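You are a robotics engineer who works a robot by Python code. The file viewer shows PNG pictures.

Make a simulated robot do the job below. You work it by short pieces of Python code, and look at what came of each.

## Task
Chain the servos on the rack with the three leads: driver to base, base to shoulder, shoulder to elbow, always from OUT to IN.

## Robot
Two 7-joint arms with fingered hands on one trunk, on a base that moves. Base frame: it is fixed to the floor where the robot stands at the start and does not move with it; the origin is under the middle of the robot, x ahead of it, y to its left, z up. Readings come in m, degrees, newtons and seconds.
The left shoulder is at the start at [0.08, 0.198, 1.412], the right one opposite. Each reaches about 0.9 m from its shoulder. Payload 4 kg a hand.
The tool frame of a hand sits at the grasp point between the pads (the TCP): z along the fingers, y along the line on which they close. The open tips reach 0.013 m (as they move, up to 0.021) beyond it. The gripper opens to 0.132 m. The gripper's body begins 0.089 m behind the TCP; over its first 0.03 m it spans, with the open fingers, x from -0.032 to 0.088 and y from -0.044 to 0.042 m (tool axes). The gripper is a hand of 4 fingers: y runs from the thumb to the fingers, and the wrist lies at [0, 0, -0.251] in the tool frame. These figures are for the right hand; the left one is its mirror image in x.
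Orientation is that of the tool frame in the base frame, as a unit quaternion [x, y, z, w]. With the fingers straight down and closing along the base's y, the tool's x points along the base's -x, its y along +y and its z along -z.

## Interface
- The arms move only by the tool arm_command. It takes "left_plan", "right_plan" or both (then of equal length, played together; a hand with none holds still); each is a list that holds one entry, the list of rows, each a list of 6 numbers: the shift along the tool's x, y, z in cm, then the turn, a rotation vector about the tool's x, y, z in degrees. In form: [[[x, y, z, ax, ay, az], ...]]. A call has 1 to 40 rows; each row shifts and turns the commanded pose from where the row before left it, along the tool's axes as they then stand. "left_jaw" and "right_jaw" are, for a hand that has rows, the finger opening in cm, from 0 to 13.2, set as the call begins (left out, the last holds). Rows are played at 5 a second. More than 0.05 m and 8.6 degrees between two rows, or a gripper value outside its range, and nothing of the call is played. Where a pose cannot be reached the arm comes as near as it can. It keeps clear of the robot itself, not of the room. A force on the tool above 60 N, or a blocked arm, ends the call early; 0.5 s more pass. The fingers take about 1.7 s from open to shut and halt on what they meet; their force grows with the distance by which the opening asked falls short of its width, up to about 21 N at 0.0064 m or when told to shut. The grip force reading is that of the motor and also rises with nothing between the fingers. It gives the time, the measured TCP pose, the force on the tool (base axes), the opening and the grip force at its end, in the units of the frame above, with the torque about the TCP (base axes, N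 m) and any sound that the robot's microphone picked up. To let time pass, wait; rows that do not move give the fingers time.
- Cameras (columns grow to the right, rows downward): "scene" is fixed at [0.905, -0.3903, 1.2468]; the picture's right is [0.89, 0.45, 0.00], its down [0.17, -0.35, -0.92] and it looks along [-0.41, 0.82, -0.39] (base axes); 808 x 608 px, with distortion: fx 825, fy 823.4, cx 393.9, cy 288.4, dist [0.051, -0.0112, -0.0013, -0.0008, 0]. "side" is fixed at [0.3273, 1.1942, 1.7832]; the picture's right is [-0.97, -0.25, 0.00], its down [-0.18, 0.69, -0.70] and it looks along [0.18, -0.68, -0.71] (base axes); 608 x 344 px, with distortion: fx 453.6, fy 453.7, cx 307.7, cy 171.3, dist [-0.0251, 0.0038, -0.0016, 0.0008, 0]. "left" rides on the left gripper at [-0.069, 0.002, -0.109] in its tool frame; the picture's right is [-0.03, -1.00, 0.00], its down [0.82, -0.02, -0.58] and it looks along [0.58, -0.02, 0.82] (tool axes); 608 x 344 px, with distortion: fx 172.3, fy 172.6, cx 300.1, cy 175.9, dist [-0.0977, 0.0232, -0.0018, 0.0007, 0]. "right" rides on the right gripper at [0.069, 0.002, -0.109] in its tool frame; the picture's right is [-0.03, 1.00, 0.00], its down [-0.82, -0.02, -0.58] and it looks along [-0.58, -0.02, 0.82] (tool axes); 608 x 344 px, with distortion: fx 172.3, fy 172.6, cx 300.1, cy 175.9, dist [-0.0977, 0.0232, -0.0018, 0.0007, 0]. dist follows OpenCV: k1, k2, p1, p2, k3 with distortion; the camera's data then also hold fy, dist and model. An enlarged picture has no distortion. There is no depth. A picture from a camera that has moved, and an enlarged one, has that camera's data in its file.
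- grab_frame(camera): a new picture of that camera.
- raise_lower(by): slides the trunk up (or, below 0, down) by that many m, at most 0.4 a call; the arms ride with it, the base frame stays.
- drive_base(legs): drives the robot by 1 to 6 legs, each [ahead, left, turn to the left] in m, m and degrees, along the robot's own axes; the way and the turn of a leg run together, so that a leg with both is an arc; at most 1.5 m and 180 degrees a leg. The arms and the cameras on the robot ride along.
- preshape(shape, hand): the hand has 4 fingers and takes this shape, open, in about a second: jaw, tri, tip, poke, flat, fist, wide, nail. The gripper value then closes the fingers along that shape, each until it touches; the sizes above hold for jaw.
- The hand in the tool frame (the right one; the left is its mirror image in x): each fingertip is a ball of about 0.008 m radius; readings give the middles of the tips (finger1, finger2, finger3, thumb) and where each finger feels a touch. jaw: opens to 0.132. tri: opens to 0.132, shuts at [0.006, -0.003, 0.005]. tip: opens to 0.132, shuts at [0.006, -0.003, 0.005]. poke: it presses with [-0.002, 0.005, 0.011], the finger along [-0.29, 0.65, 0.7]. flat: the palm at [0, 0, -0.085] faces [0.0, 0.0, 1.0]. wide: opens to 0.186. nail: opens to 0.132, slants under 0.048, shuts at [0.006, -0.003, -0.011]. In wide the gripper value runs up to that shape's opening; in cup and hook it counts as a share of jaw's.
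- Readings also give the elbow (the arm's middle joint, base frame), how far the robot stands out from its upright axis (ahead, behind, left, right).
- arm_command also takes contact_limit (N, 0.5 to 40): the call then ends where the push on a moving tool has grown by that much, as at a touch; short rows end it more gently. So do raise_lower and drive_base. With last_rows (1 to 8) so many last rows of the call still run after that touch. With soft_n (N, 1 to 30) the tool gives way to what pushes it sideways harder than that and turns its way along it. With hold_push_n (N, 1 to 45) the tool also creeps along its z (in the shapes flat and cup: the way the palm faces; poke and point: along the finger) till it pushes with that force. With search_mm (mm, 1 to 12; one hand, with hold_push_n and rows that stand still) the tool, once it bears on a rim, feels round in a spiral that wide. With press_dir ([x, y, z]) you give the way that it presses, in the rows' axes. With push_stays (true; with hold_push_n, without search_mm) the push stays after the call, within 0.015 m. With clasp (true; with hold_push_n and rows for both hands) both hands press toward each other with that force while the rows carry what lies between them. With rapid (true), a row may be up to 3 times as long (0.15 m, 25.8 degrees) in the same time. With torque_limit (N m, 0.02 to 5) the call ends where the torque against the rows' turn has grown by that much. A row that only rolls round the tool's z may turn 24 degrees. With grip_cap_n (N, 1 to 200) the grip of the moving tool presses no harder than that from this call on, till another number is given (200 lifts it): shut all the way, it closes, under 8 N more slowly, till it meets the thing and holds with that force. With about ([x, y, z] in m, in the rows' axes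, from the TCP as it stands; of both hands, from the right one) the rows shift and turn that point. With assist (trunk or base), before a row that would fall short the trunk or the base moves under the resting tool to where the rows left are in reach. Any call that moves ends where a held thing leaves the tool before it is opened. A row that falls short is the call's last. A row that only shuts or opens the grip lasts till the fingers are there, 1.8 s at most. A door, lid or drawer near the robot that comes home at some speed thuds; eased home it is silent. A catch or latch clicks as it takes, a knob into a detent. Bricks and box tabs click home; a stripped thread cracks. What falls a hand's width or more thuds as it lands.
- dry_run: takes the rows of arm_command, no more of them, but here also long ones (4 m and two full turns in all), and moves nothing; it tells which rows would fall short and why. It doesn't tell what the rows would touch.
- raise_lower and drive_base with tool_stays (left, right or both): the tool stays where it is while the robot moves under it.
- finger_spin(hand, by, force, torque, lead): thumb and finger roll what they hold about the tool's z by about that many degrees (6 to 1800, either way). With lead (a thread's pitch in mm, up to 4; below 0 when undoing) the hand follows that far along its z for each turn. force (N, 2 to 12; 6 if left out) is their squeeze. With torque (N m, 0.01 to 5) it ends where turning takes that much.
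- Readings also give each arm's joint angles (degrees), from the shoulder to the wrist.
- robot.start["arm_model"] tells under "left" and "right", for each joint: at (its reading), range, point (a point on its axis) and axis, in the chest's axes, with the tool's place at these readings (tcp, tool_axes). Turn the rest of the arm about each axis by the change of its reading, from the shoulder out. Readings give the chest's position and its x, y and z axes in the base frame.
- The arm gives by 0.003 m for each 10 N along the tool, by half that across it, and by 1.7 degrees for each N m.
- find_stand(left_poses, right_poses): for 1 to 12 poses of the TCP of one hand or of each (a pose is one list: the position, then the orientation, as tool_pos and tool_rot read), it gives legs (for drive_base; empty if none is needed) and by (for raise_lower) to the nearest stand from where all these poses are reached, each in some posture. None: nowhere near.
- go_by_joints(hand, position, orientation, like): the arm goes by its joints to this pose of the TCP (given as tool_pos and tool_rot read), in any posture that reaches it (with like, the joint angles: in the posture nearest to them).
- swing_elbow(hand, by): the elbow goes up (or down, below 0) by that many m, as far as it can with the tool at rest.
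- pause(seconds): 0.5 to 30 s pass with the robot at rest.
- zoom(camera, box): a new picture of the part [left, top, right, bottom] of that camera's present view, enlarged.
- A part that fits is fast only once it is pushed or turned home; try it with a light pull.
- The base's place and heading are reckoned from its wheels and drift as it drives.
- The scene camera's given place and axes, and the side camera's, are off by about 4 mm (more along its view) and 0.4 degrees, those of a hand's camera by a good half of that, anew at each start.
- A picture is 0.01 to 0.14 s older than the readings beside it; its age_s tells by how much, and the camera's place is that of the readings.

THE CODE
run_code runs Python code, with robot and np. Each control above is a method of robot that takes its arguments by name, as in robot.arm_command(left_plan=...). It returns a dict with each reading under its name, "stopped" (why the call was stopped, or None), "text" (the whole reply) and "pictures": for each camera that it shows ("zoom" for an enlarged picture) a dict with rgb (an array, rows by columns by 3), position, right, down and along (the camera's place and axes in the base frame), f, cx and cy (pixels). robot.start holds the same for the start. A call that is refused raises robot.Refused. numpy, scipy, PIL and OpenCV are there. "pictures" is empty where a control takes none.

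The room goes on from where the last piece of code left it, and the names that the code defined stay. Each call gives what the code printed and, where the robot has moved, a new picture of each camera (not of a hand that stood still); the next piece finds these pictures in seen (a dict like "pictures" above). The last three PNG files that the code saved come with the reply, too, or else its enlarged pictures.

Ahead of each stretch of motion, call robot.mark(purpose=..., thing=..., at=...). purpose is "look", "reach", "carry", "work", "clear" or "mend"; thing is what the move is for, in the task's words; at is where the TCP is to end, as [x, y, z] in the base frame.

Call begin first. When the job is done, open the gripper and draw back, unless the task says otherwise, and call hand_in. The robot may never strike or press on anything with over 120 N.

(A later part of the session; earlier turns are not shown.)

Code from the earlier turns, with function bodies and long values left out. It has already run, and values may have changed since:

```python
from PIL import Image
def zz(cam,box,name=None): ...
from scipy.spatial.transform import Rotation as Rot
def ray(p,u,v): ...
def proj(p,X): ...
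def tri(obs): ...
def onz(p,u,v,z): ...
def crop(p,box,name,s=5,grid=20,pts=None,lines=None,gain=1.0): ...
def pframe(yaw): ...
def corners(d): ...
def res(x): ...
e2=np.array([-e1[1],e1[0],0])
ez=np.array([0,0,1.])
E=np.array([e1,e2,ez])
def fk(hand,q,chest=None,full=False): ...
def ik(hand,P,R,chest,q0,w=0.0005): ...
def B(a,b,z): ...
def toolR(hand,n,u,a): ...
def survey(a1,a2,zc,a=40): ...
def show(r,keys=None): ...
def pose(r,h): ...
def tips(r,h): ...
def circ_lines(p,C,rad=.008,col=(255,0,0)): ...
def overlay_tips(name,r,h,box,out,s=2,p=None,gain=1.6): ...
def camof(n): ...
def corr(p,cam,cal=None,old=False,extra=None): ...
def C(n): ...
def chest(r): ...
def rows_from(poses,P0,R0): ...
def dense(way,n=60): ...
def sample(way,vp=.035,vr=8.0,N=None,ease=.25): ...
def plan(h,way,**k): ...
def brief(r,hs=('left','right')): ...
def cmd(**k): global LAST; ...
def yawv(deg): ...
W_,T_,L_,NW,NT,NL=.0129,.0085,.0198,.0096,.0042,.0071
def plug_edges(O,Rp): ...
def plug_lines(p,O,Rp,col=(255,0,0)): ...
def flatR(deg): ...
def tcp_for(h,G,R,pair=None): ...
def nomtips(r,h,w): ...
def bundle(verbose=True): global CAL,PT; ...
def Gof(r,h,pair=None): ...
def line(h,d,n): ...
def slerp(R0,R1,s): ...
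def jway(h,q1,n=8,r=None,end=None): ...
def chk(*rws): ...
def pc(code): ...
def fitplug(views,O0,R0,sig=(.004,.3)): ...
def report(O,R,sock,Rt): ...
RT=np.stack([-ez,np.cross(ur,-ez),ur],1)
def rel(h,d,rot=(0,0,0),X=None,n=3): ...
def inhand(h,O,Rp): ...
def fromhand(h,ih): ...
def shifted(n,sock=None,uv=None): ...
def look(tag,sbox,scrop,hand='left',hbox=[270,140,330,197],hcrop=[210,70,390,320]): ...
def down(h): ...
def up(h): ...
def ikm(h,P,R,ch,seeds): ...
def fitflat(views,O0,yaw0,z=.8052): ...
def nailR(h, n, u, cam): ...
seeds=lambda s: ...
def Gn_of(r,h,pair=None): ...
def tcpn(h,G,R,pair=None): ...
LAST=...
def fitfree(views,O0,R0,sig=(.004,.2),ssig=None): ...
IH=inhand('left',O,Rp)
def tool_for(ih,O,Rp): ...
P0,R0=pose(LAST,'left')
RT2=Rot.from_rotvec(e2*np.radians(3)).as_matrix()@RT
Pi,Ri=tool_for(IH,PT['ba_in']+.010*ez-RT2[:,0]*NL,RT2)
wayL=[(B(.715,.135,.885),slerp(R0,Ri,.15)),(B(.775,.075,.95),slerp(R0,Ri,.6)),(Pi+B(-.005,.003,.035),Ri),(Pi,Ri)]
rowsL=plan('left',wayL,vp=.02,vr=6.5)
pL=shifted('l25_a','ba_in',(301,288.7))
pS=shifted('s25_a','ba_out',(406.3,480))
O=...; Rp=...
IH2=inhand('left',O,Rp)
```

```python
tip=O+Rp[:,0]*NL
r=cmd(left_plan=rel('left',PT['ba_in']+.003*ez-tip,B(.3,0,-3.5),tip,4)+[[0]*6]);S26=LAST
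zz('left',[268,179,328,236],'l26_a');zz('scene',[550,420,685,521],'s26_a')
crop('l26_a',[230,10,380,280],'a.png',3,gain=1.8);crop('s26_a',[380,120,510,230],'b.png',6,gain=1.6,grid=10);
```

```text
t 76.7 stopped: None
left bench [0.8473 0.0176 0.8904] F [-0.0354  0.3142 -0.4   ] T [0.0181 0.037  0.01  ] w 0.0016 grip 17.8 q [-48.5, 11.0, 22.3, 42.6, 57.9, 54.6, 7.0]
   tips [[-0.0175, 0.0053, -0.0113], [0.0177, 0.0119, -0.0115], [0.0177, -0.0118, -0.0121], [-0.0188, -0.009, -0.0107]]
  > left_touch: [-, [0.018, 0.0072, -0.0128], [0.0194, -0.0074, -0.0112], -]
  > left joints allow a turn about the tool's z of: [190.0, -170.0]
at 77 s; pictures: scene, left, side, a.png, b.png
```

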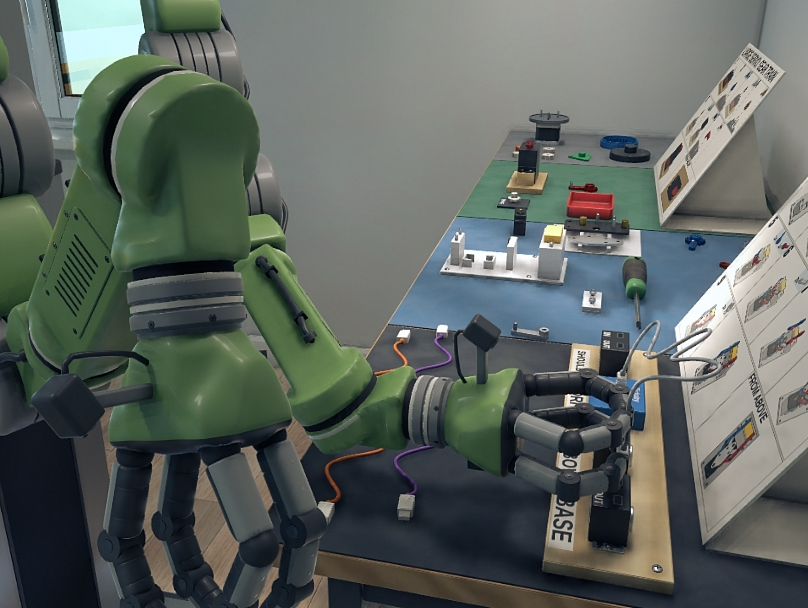

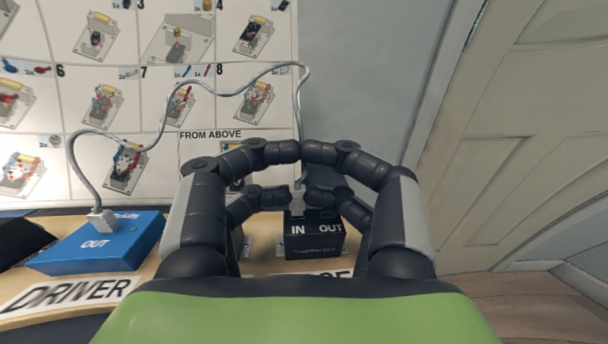

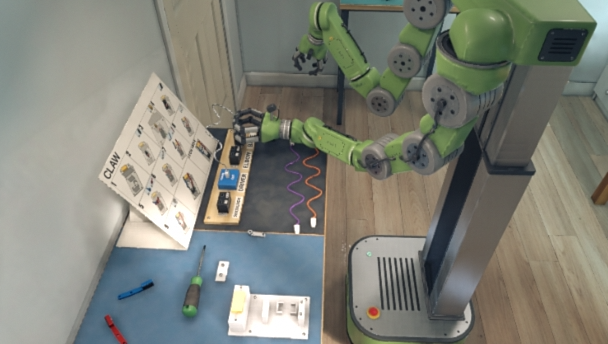

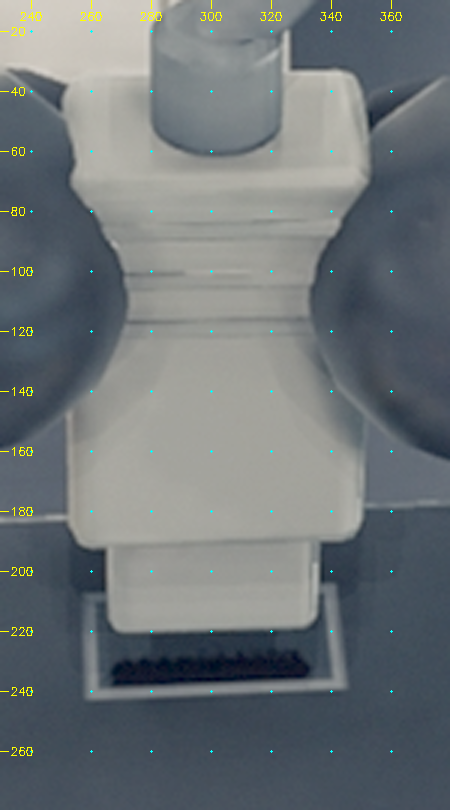

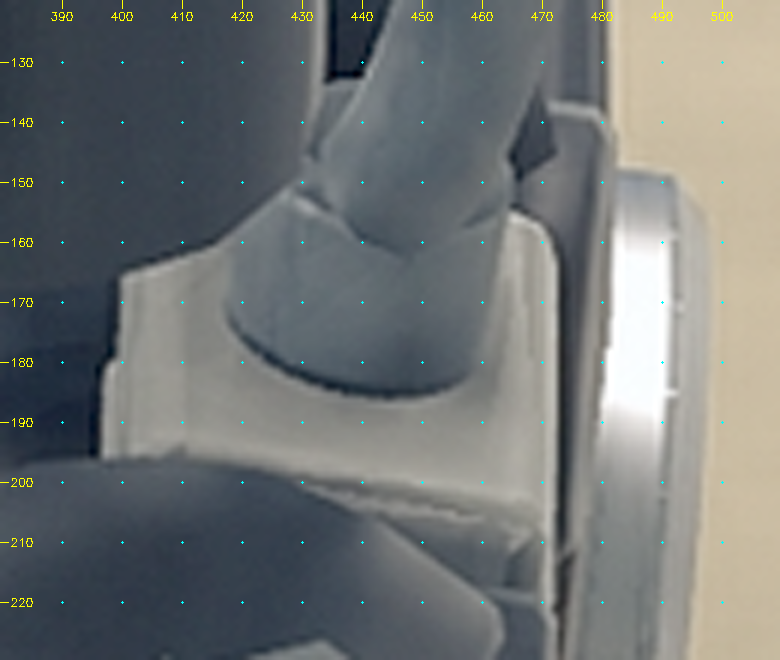

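```python
pL=shifted('l26_a','ba_in',(301,223));pS=shifted('s26_a','ba_out',(406.3,480))
O,Rp=fromhand('left',IH2)
O,Rp=fitplug([(pL,[('t++',335.5,219),('t-+',265.5,221),('f++',350,190),('f-+',252,193),('r++',353,68),('r-+',252,71)]),
   (pS,[('r+-',472,206),('r--',473,155),('r++',410,197)])],O,Rp,sig=(.004,.03))
report(O,Rp,'ba_in',RT)
```

```text
l26_a camera shift mm [0.9 0.2 0.8]
s26_a camera shift mm [ 0. -0. -0.]
res [ 0.3 -1.7 -0.8  0.5  0.8 -2.  -0.6  0.6  1.3 -4.2 -5.4 -2.1  0.2  3.8 -2.9  1.8 -4.3  2.7]
tip - socket (mm, bench) [0.2562 0.2336 2.5363]  rot to target (deg, bench) [ 0.2431 -1.5286 -1.1141]
at 77 s; pictures: none, as the robot has not moved
```

```python
robot.mark(purpose='work',thing='grey lead, press the plug into the base IN',at=(pose(LAST,'left')[0]-.0096*ez).tolist())
r=cmd(left_plan=line('left',B(-.0002,-.0001,-.001),1)+[[0]*6]*4,hold_push_n=3,press_dir=down('left'));S27=LAST
zz('left',[268,179,328,236],'l27_a');crop('l27_a',[230,10,380,280],'a.png',3,gain=1.8);
```

```text
t 77.9 stopped: None
left bench [0.8471 0.0171 0.8866] F [ 0.2727 -0.1602  2.2   ] T [ 0.0056 -0.0216  0.01  ] w 0.0016 grip 18.3 q [-48.5, 11.8, 21.5, 41.9, 57.0, 55.0, 8.0]
   tips [[-0.0175, 0.0053, -0.0113], [0.0177, 0.0119, -0.0115], [0.0177, -0.0118, -0.0121], [-0.0188, -0.009, -0.0107]]
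  > left_mean force: [0.09, 0.13, 1.08]
  > left_touch: [-, [0.0185, 0.0062, -0.012], [0.0189, -0.0067, -0.011], -]
  > right_mean force: [-0.08, 0.13, 0.06]
  > left joints allow a turn about the tool's z of: [190.0, -160.0]
at 78 s; pictures: scene, left, side, a.png
```

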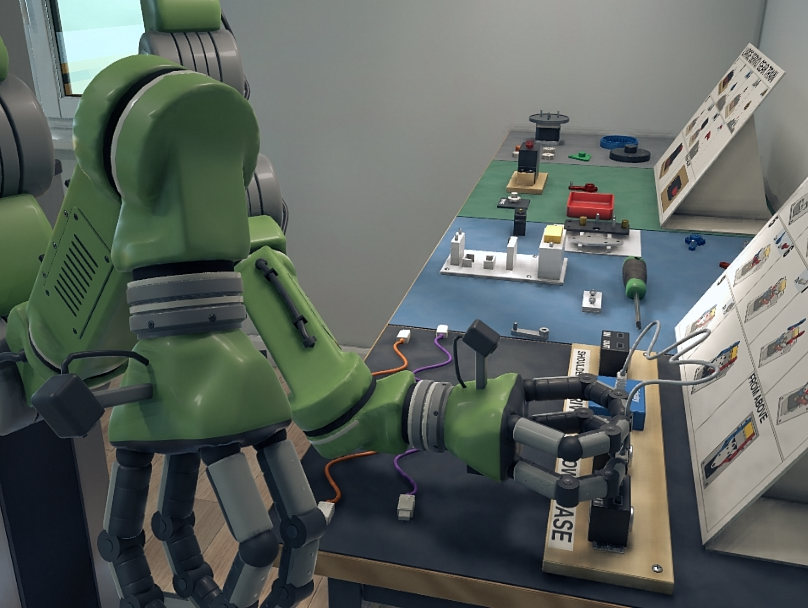

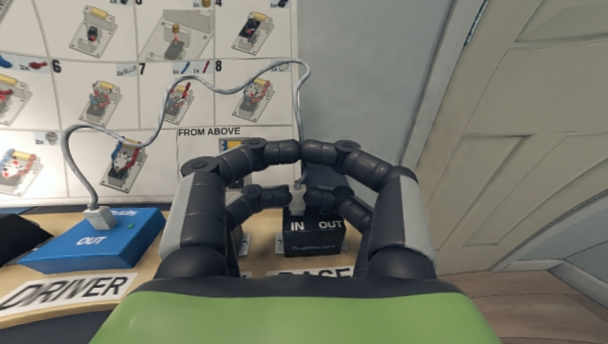

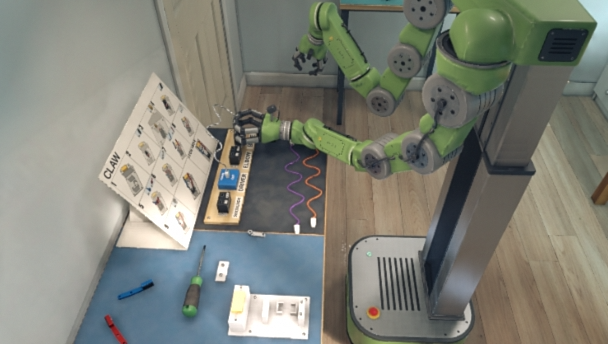

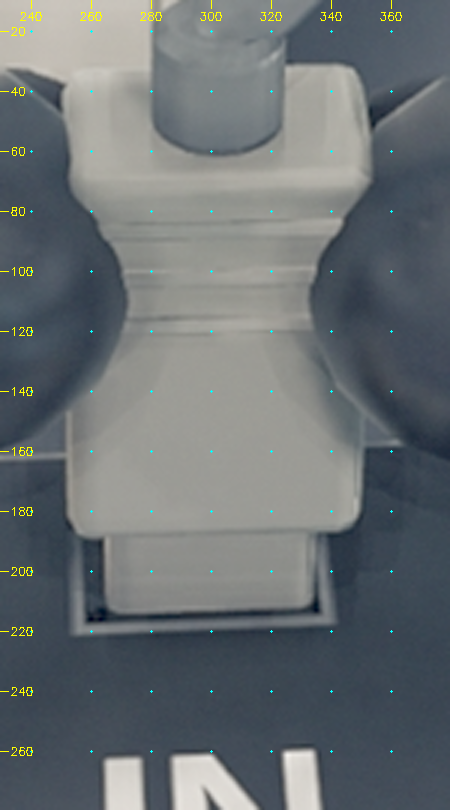

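```python
r=cmd(left_plan=line('left',B(0,.0003,0),1)+[[0]*6]*9,hold_push_n=13,press_dir=down('left'),grip_cap_n=21);S28=LAST
zz('left',[268,179,328,236],'l28_a');crop('l28_a',[230,10,380,280],'a.png',3,gain=1.8);
```

```text
t 80.4 stopped: None
left bench [0.8474 0.017  0.8774] F [-1.4696  1.7436 12.8   ] T [ 0.0884  0.1755 -0.02  ] w 0.0009 grip 21.4 q [-48.4, 14.0, 19.0, 40.0, 54.8, 55.6, 10.7]
   tips [[-0.0175, 0.0053, -0.0113], [0.0177, 0.0119, -0.0115], [0.0178, -0.0108, -0.0122], [-0.0189, -0.0083, -0.0104]]
  > left_mean force: [-1.16, 0.83, 10.26]
  > left_touch: [-, [0.0183, 0.0066, -0.0108], [0.0186, -0.0057, -0.0105], -]
  > right_mean force: [-0.08, -0.05, 0.1]
  > left joints allow a turn about the tool's z of: [190.0, -160.0]
  > heard: snap
at 80 s; pictures: scene, left, side, a.png
```

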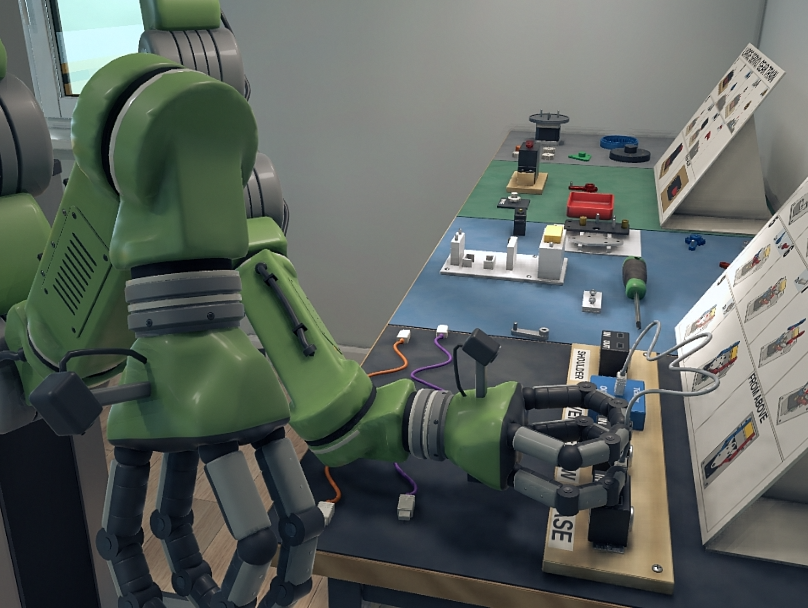

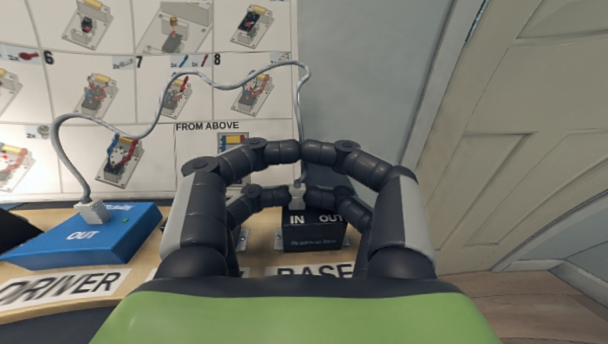

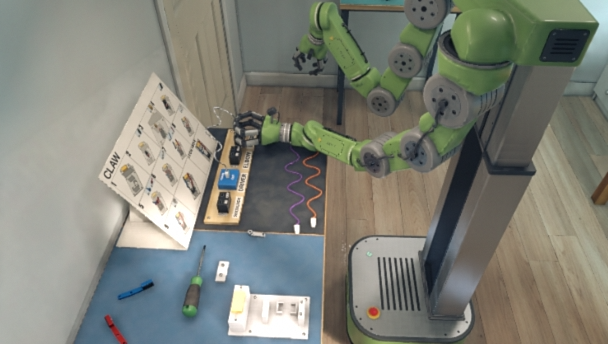

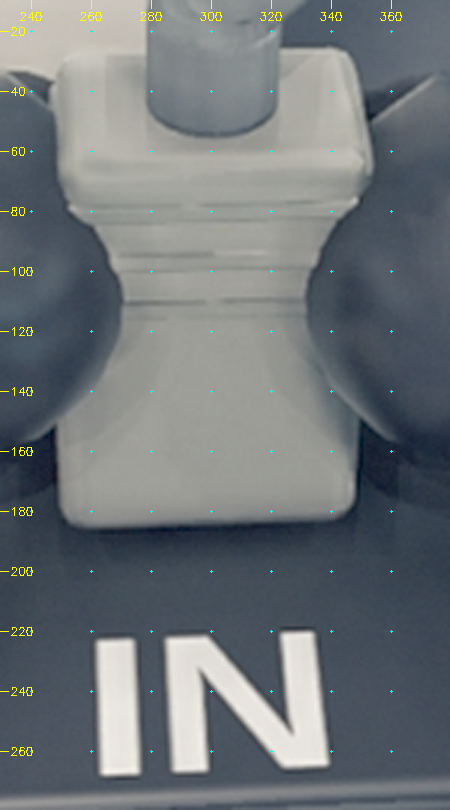

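```python
robot.mark(purpose='work',thing='grey lead, light pull on the plug in the base IN',at=pose(LAST,'left')[0].tolist())
r=cmd(left_plan=[[0]*6]*6,hold_push_n=3,press_dir=up('left'));S29=LAST
zz('left',[268,179,328,236],'l29_a');crop('l29_a',[230,10,380,280],'a.png',3,gain=1.8)
zz('scene',[340,455,475,556],'s29_n');crop('s29_n',[330,210,480,400],'b.png',4,gain=1.3);
```

```text
t 81.8 stopped: None
left bench [0.8472 0.0182 0.8826] F [ 1.2839  0.7494 -4.    ] T [-0.03   -0.0447  0.    ] w 0.0002 grip 20.7 q [-48.5, 12.1, 20.7, 41.6, 56.2, 55.3, 8.9]
   tips [[-0.0182, 0.0049, -0.0099], [0.0177, 0.0119, -0.0115], [0.0181, -0.012, -0.011], [-0.0193, -0.0069, -0.0111]]
  > left_mean force: [0.19, -0.58, -2.45]
  > left_touch: [-, [0.0182, 0.0064, -0.0105], [0.0198, -0.006, -0.0119], -]
  > right_mean force: [-0.14, 0.01, 0.02]
  > left joints allow a turn about the tool's z of: [190.0, -160.0]
at 82 s; pictures: scene, left, side, a.png, b.png
```

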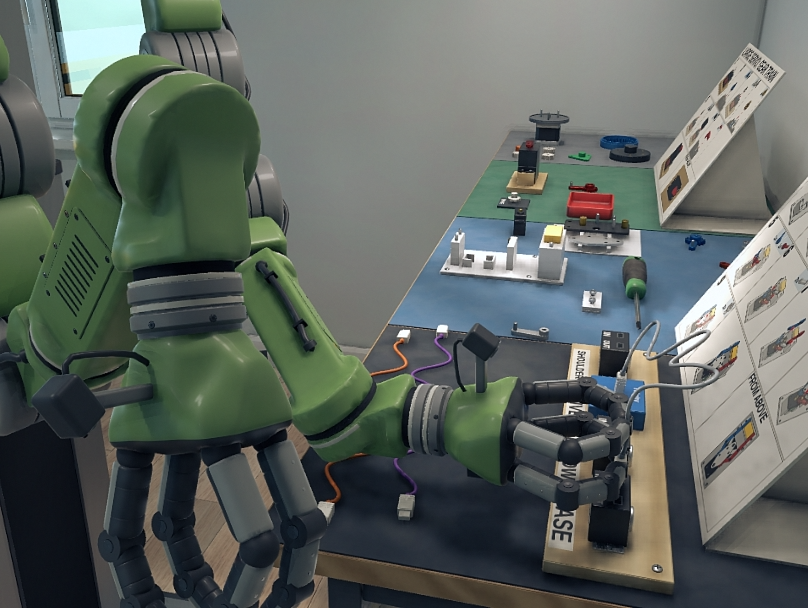

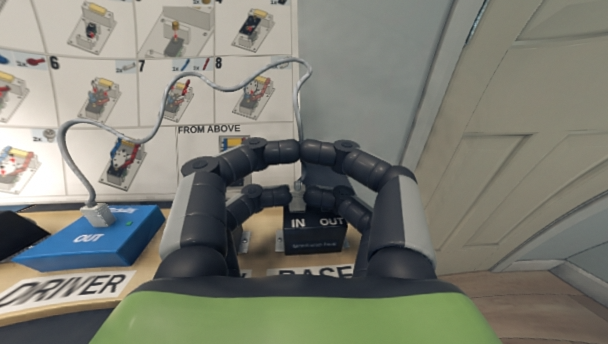

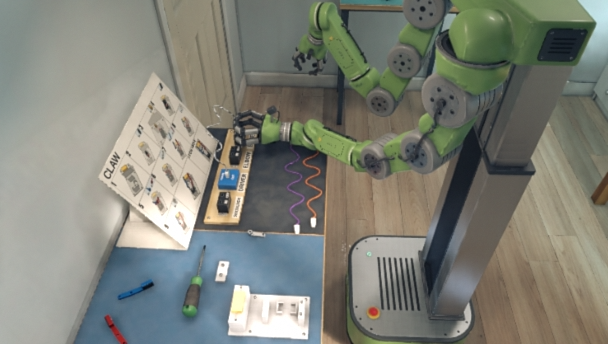

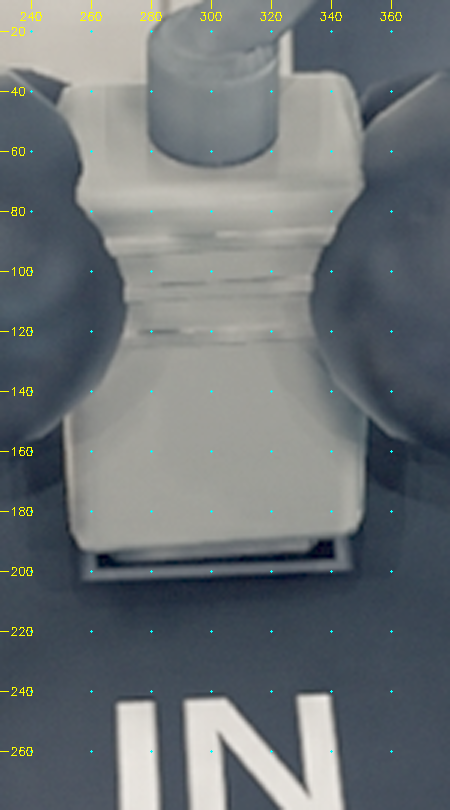

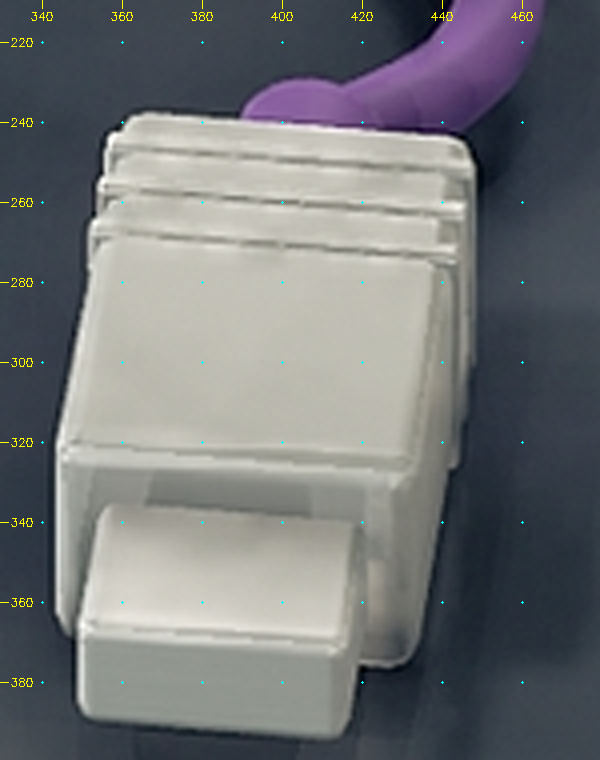

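```python
r=cmd(left_plan=line('left',B(0,0,-.001),1)+[[0]*6]*3,hold_push_n=1,press_dir=down('left'))
zz('left',[268,179,328,236],'l30_a');crop('l30_a',[230,10,380,280],'a.png',3,gain=1.8);
```

```text
t 82.8 stopped: None
left bench [0.8465 0.0173 0.8823] F [-0.0501  0.7263  3.    ] T [-0.0077  0.0119 -0.03  ] w 0.0002 grip 20.6 q [-48.5, 12.7, 20.3, 41.2, 55.8, 55.3, 9.4]
   tips [[-0.0182, 0.0049, -0.0099], [0.0177, 0.0119, -0.0115], [0.0181, -0.0123, -0.0119], [-0.0193, -0.0069, -0.0111]]
  > left_mean force: [-0.11, 0.83, 3.42]
  > left_touch: [-, [0.0183, 0.0064, -0.0102], [0.0184, -0.0062, -0.0099], -]
  > right_mean force: [-0.35, 0.17, -0.01]
  > left joints allow a turn about the tool's z of: [190.0, -160.0]
at 83 s; pictures: scene, side, a.png
```

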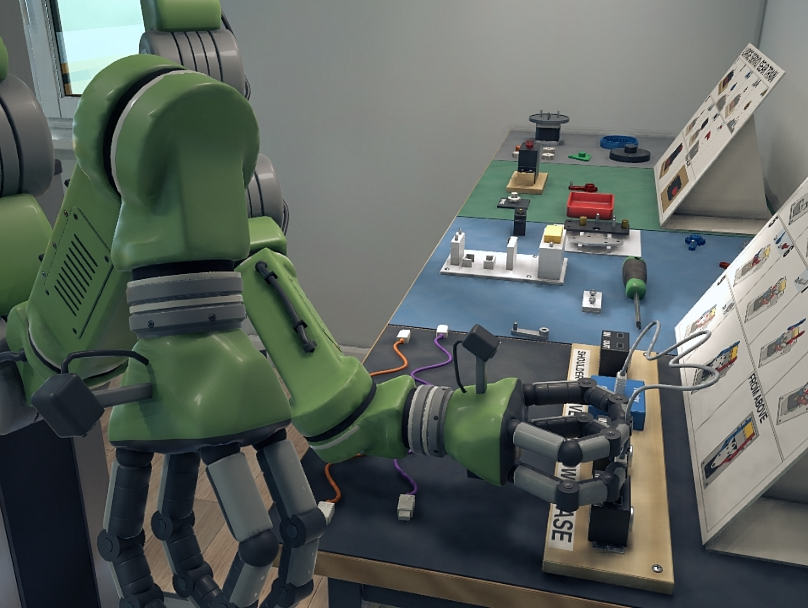

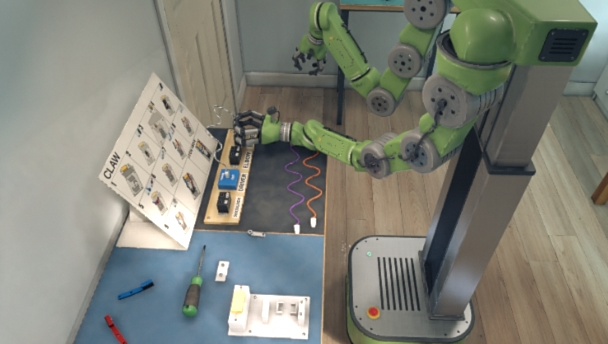

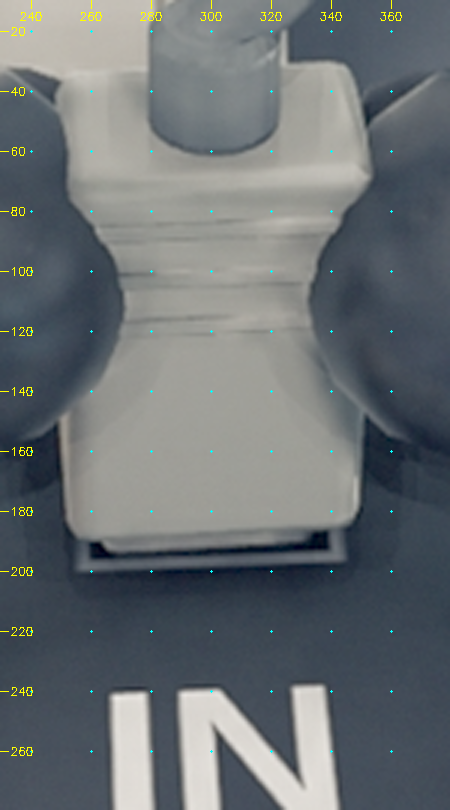

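```python
robot.mark(purpose='work',thing='grey lead, press the plug home again in the base IN',at=(pose(LAST,'left')[0]-.004*ez).tolist())
r=cmd(left_plan=[[0]*6]*8,hold_push_n=13,press_dir=down('left'))
zz('left',[268,179,328,236],'l31_a');crop('l31_a',[230,10,380,280],'a.png',3,gain=1.8)
p=zz('left',[60,185,130,240],'l31_d');Image.fromarray(p['rgb']).save('b.png')
zz('side',[195,140,297,197],'d31_a');crop('d31_a',[150,150,260,260],'c.png',7,gain=1.3,grid=10);
```

```text
t 84.6 stopped: None
left bench [0.8466 0.0172 0.8796] F [-2.8768  3.7807 13.9   ] T [0.1101 0.1811 0.    ] w 0.0001 grip 21.0 q [-48.4, 14.4, 18.7, 39.8, 54.5, 55.9, 11.0]
   tips [[-0.0182, 0.0049, -0.0099], [0.0179, 0.0129, -0.0116], [0.0183, -0.011, -0.0113], [-0.0193, -0.0069, -0.0111]]
  > left_mean force: [-2.09, 2.52, 10.03]
  > left_touch: [-, [0.0177, 0.0073, -0.0111], [0.0169, -0.0062, -0.0095], -]
  > right_mean force: [0.13, 0.06, 0.07]
  > left joints allow a turn about the tool's z of: [190.0, -160.0]
at 85 s; pictures: scene, left, side, a.png, b.png, c.png
```

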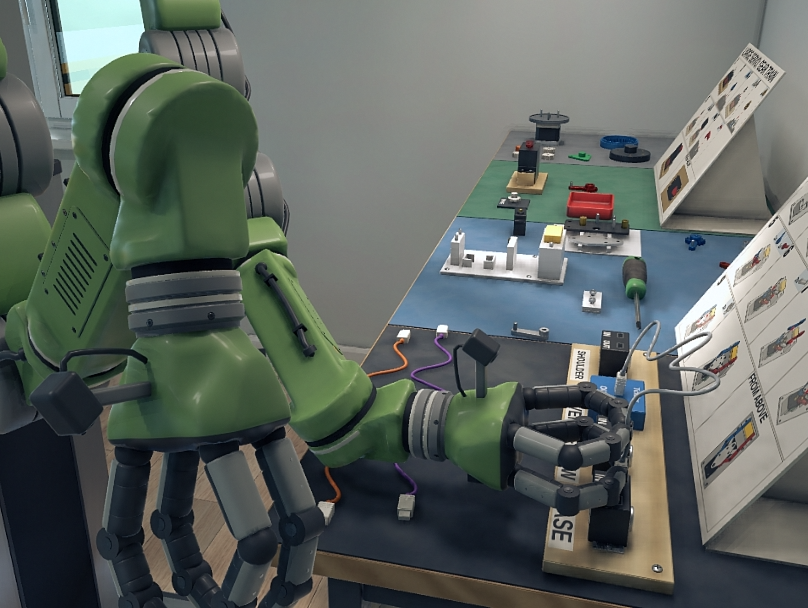

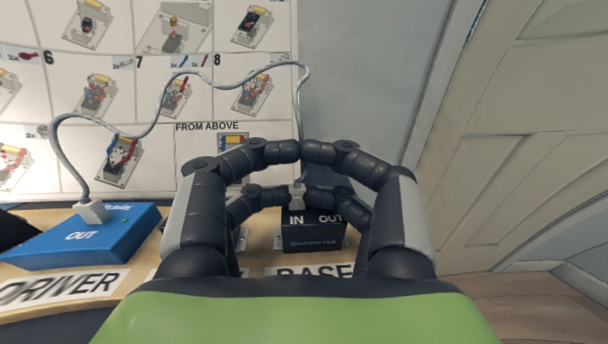

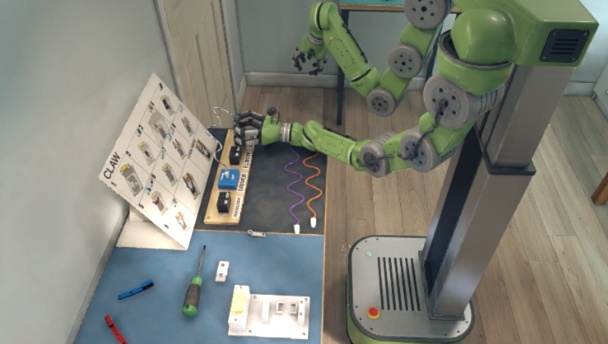

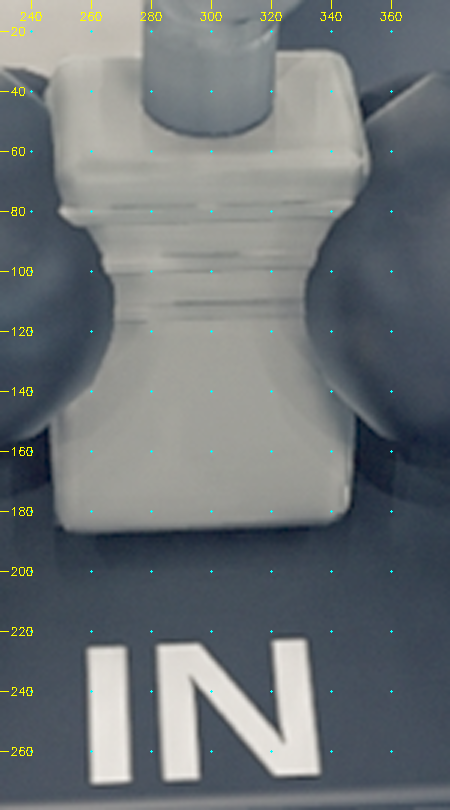

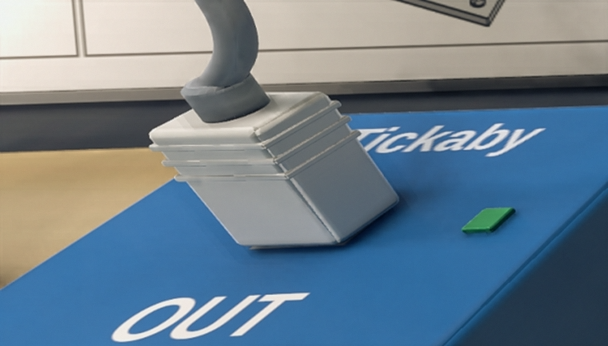

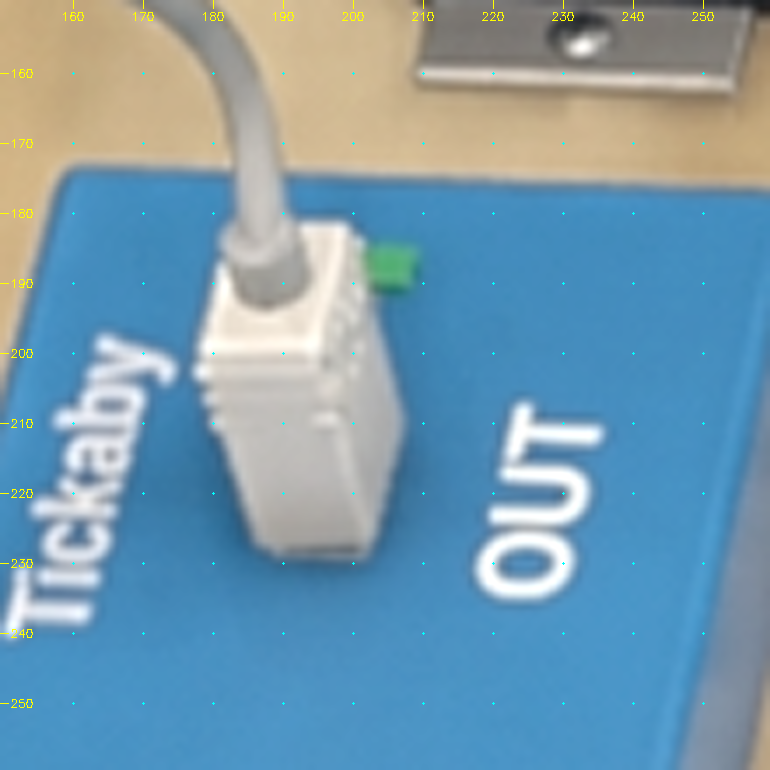

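```python
robot.mark(purpose='work',thing='grey lead, light pull on the plug in the base IN',at=(pose(LAST,'left')[0]+.003*ez).tolist())
def quiet(**k):
    global LAST
    for h in('left','right'):
        if h+'_plan' in k:k[h+'_plan']=[k[h+'_plan']]
    LAST=robot.arm_command(**k);return LAST
def gap(hand='left',box=[268,179,328,236],col=(262,275)):
    p=zz(hand,box);g=p['rgb'].astype(float).mean(2)
    a=g[150:215,285:315].mean(1);e=150+np.argmin(np.diff(a));
    b=g[205:262,255:340].max(1);i=205+np.argmax(np.diff(b));return e,i,i-e,p
ims=[]
for dz in(.002,.001,.0008,.0008,.0008):
    r=quiet(left_plan=line('left',dz*ez,2)+[[0]*6]*3)
    e,i,g,p=gap();ims.append(crop(p,[240,150,360,280],None,2,grid=0,gain=1.8))
    F=E@np.array(r['left_mean force']);print(dz,F,'edge',e,'IN',i,'gap',g,[l for l in r['text'].split('\n') if 'heard' in l])
    if F[2]<-4.5 or g>42: break
Image.fromarray(np.hstack(ims)).save('a.png')
```

```text
0.002 [-1.4889  1.6046 10.66  ] edge 185 IN 221 gap 36 []
0.001 [-1.6331  1.3592  7.11  ] edge 185 IN 221 gap 36 []
0.0008 [-1.1271  1.1904  7.37  ] edge 185 IN 221 gap 36 []
0.0008 [-1.0352  1.3344  4.96  ] edge 185 IN 221 gap 36 []
0.0008 [-0.6071  1.3763  5.26  ] edge 185 IN 221 gap 36 []
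at 90 s; pictures: scene, side, a.png
```

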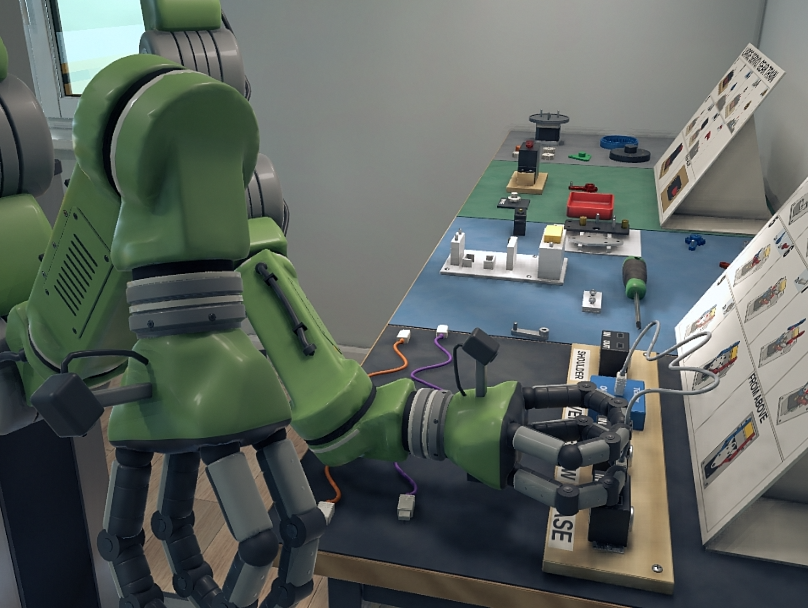

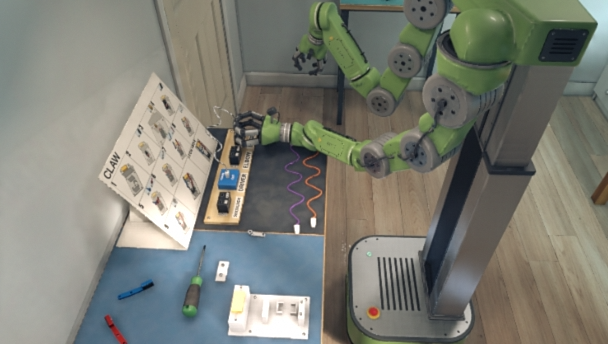

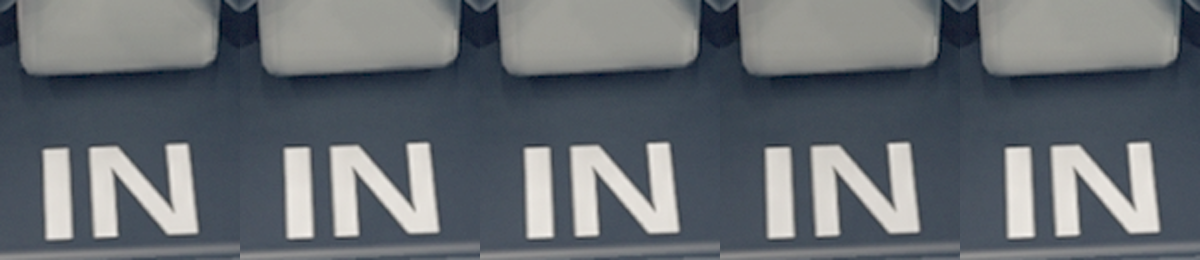

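```python
robot.mark(purpose='mend',thing='grey lead, plug loosened in the base IN: lift clear and press home again',at=(pose(LAST,'left')[0]+.012*ez).tolist())
ims=[]
for dz,n in((.0055,3),(.003,2),(.0075,3)):
    r=quiet(left_plan=line('left',dz*ez,n)+[[0]*6]*2)
    e,i,g,p=gap();ims.append(crop(p,[240,150,360,300],None,3,grid=20,gain=1.8))
    F=E@np.array(r['left_mean force']);print(dz,F,'edge',e,'IN',i,'gap',g,[l for l in r['text'].split('\n') if 'heard' in l],r['stopped'])
Image.fromarray(np.hstack(ims)).save('a.png');brief(LAST,['left'])
```

```text
0.0055 [-0.0991  0.3993 -3.51  ] edge 186 IN 222 gap 36 [] None
0.003 [ 0.2538  0.2323 -7.65  ] edge 190 IN 236 gap 46 [] None
0.0075 [ 0.4542  0.2613 -0.09  ] edge 188 IN 233 gap 45 ['heard: pop'] None
t 93.3 stopped: None
left bench [0.8459 0.0169 0.8909] F [ 0.5099 -0.0061 -0.5   ] T [-0.021   0.0454 -0.02  ] w 0.0001 grip 20.7 q [-48.5, 10.6, 22.8, 43.0, 58.2, 54.5, 6.6]
   tips [[-0.0182, 0.0049, -0.0099], [0.0182, 0.0105, -0.0122], [0.0179, -0.0121, -0.0111], [-0.0193, -0.0069, -0.0111]]
  > left_mean force: [0.39, 0.35, -0.09]
  > left_touch: [-, [0.0182, 0.0059, -0.0096], [0.018, -0.0064, -0.0102], -]
  > right_mean force: [-0.24, -0.31, 0.22]
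  > left joints allow a turn about the tool's z of: [190.0, -170.0]
  > heard: pop
at 93 s; pictures: scene, left, side, a.png
```

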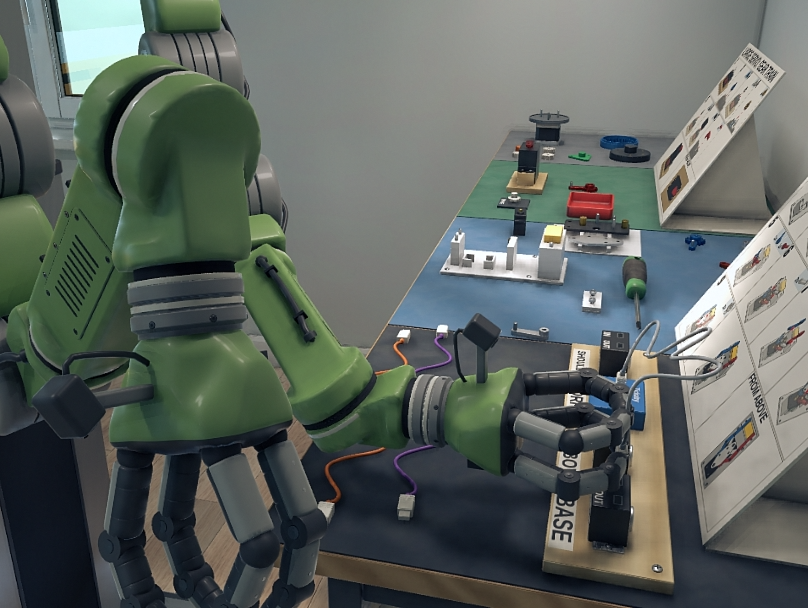

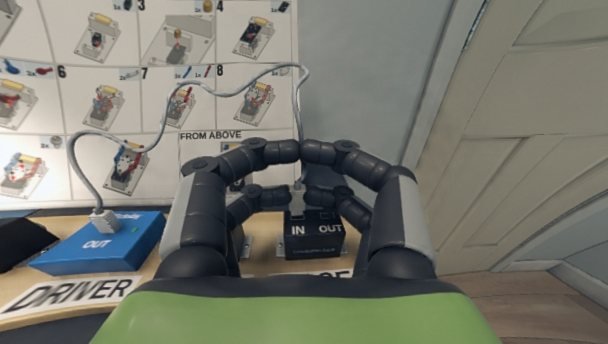

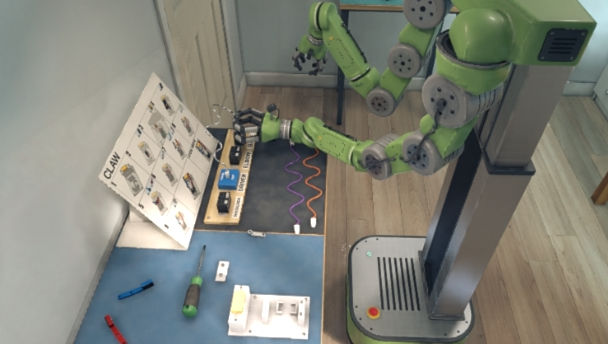

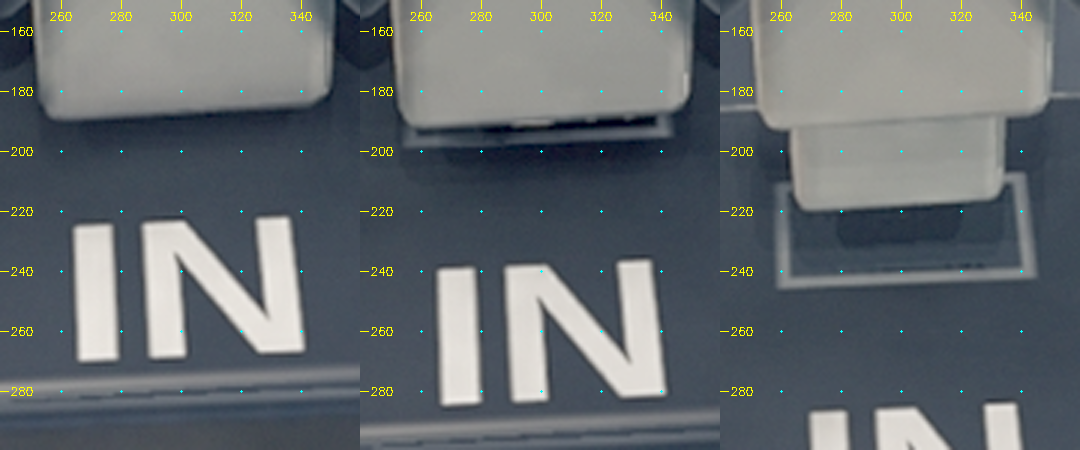

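```python
robot.mark(purpose='work',thing='grey lead, press the plug into the base IN',at=(pose(LAST,'left')[0]-.0105*ez).tolist())
r=cmd(left_plan=line('left',B(0,-.0003,-.0015),1)+[[0]*6]*4,hold_push_n=3,press_dir=down('left'))
zz('left',[268,179,328,236],'l32_a');crop('l32_a',[230,120,380,280],'a.png',4,gain=1.8);
```

```text
t 94.4 stopped: None
left bench [0.847  0.0177 0.8858] F [0.2287 1.076  2.9   ] T [-0.0356 -0.0231 -0.01  ] w 0.0001 grip 20.7 q [-48.6, 11.8, 21.4, 41.9, 56.9, 55.1, 8.1]
   tips [[-0.0182, 0.0049, -0.0099], [0.0182, 0.0105, -0.0122], [0.0179, -0.0121, -0.0111], [-0.0193, -0.0069, -0.0111]]
  > left_mean force: [0.52, 0.25, 1.07]
  > left_touch: [-, [0.0177, 0.0055, -0.0113], [0.0178, -0.0061, -0.0109], -]
  > right_mean force: [0.06, -0.14, 0.02]
  > left joints allow a turn about the tool's z of: [190.0, -160.0]
at 94 s; pictures: scene, left, side, a.png
```

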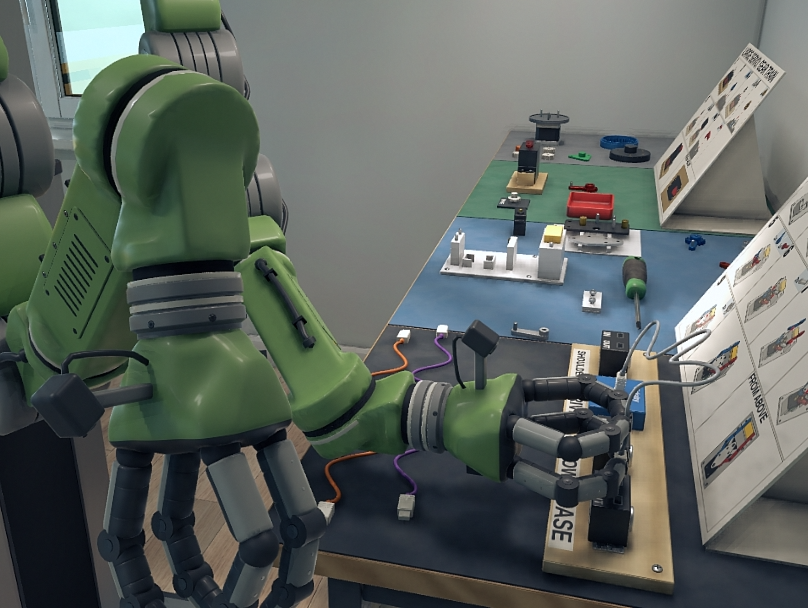

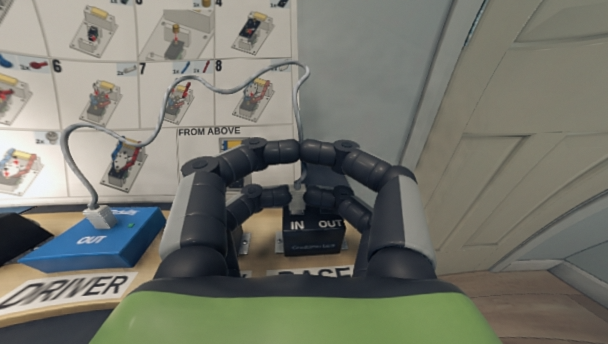

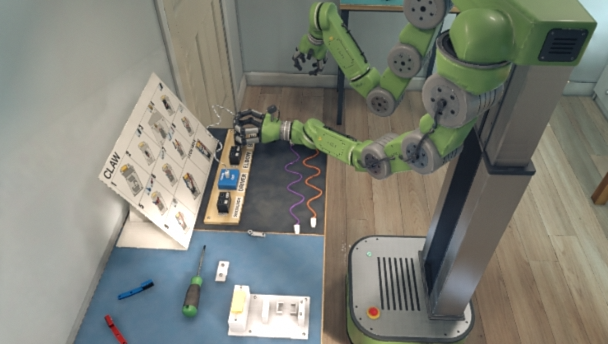

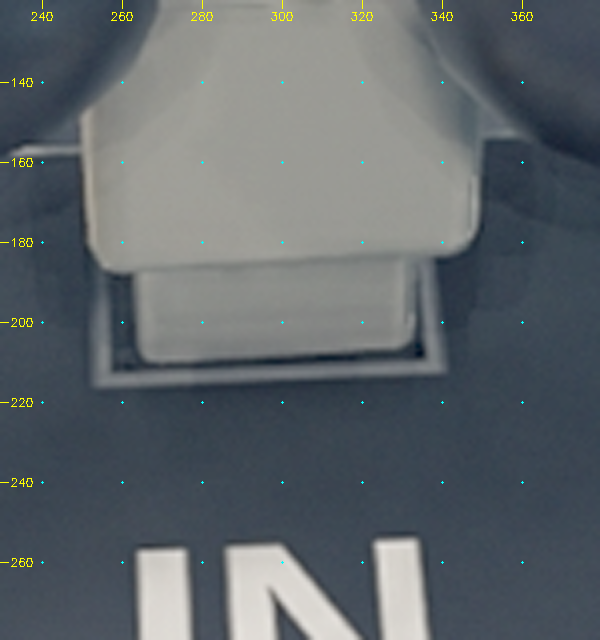

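```python
def press_and_pull(h,k=1.6,pull=2.5,n=9,F=12):
    r=cmd(**{h+'_plan':[[0]*6]*n},hold_push_n=F,press_dir=down(h))
    return r
r=press_and_pull('left');e,i,g,p=gap();print('gap',g);a=crop(p,[240,150,360,300],None,3,gain=1.8)
if 'snap' in r['text']:
    dz=(r['left_wrist_force'][2]+2.5)/1.6/1000
    r=cmd(left_plan=line('left',dz*ez,4)+[[0]*6]*2);e,i,g,p=gap();print('gap',g)
    Image.fromarray(np.hstack([a,crop(p,[240,150,360,300],None,3,gain=1.8)])).save('a.png')
```

```text
t 96.4 stopped: None
left bench [0.8469 0.0179 0.8819] F [-0.5     2.4577 11.5   ] T [ 0.0899  0.1342 -0.01  ] w 0.0001 grip 21.0 q [-48.5, 13.2, 19.9, 40.8, 55.6, 55.4, 9.7]
   tips [[-0.0182, 0.0049, -0.0099], [0.0182, 0.0105, -0.0122], [0.0173, -0.0108, -0.0106], [-0.0193, -0.0069, -0.0111]]
  > left_mean force: [-0.75, 1.22, 8.78]
  > left_touch: [-, [0.0174, 0.0066, -0.0106], [0.0174, -0.0054, -0.0103], -]
  > right_mean force: [-0.03, -0.1, 0.01]
  > left joints allow a turn about the tool's z of: [190.0, -160.0]
gap 47
at 96 s; pictures: scene, left, side, 212_zoom.png
```

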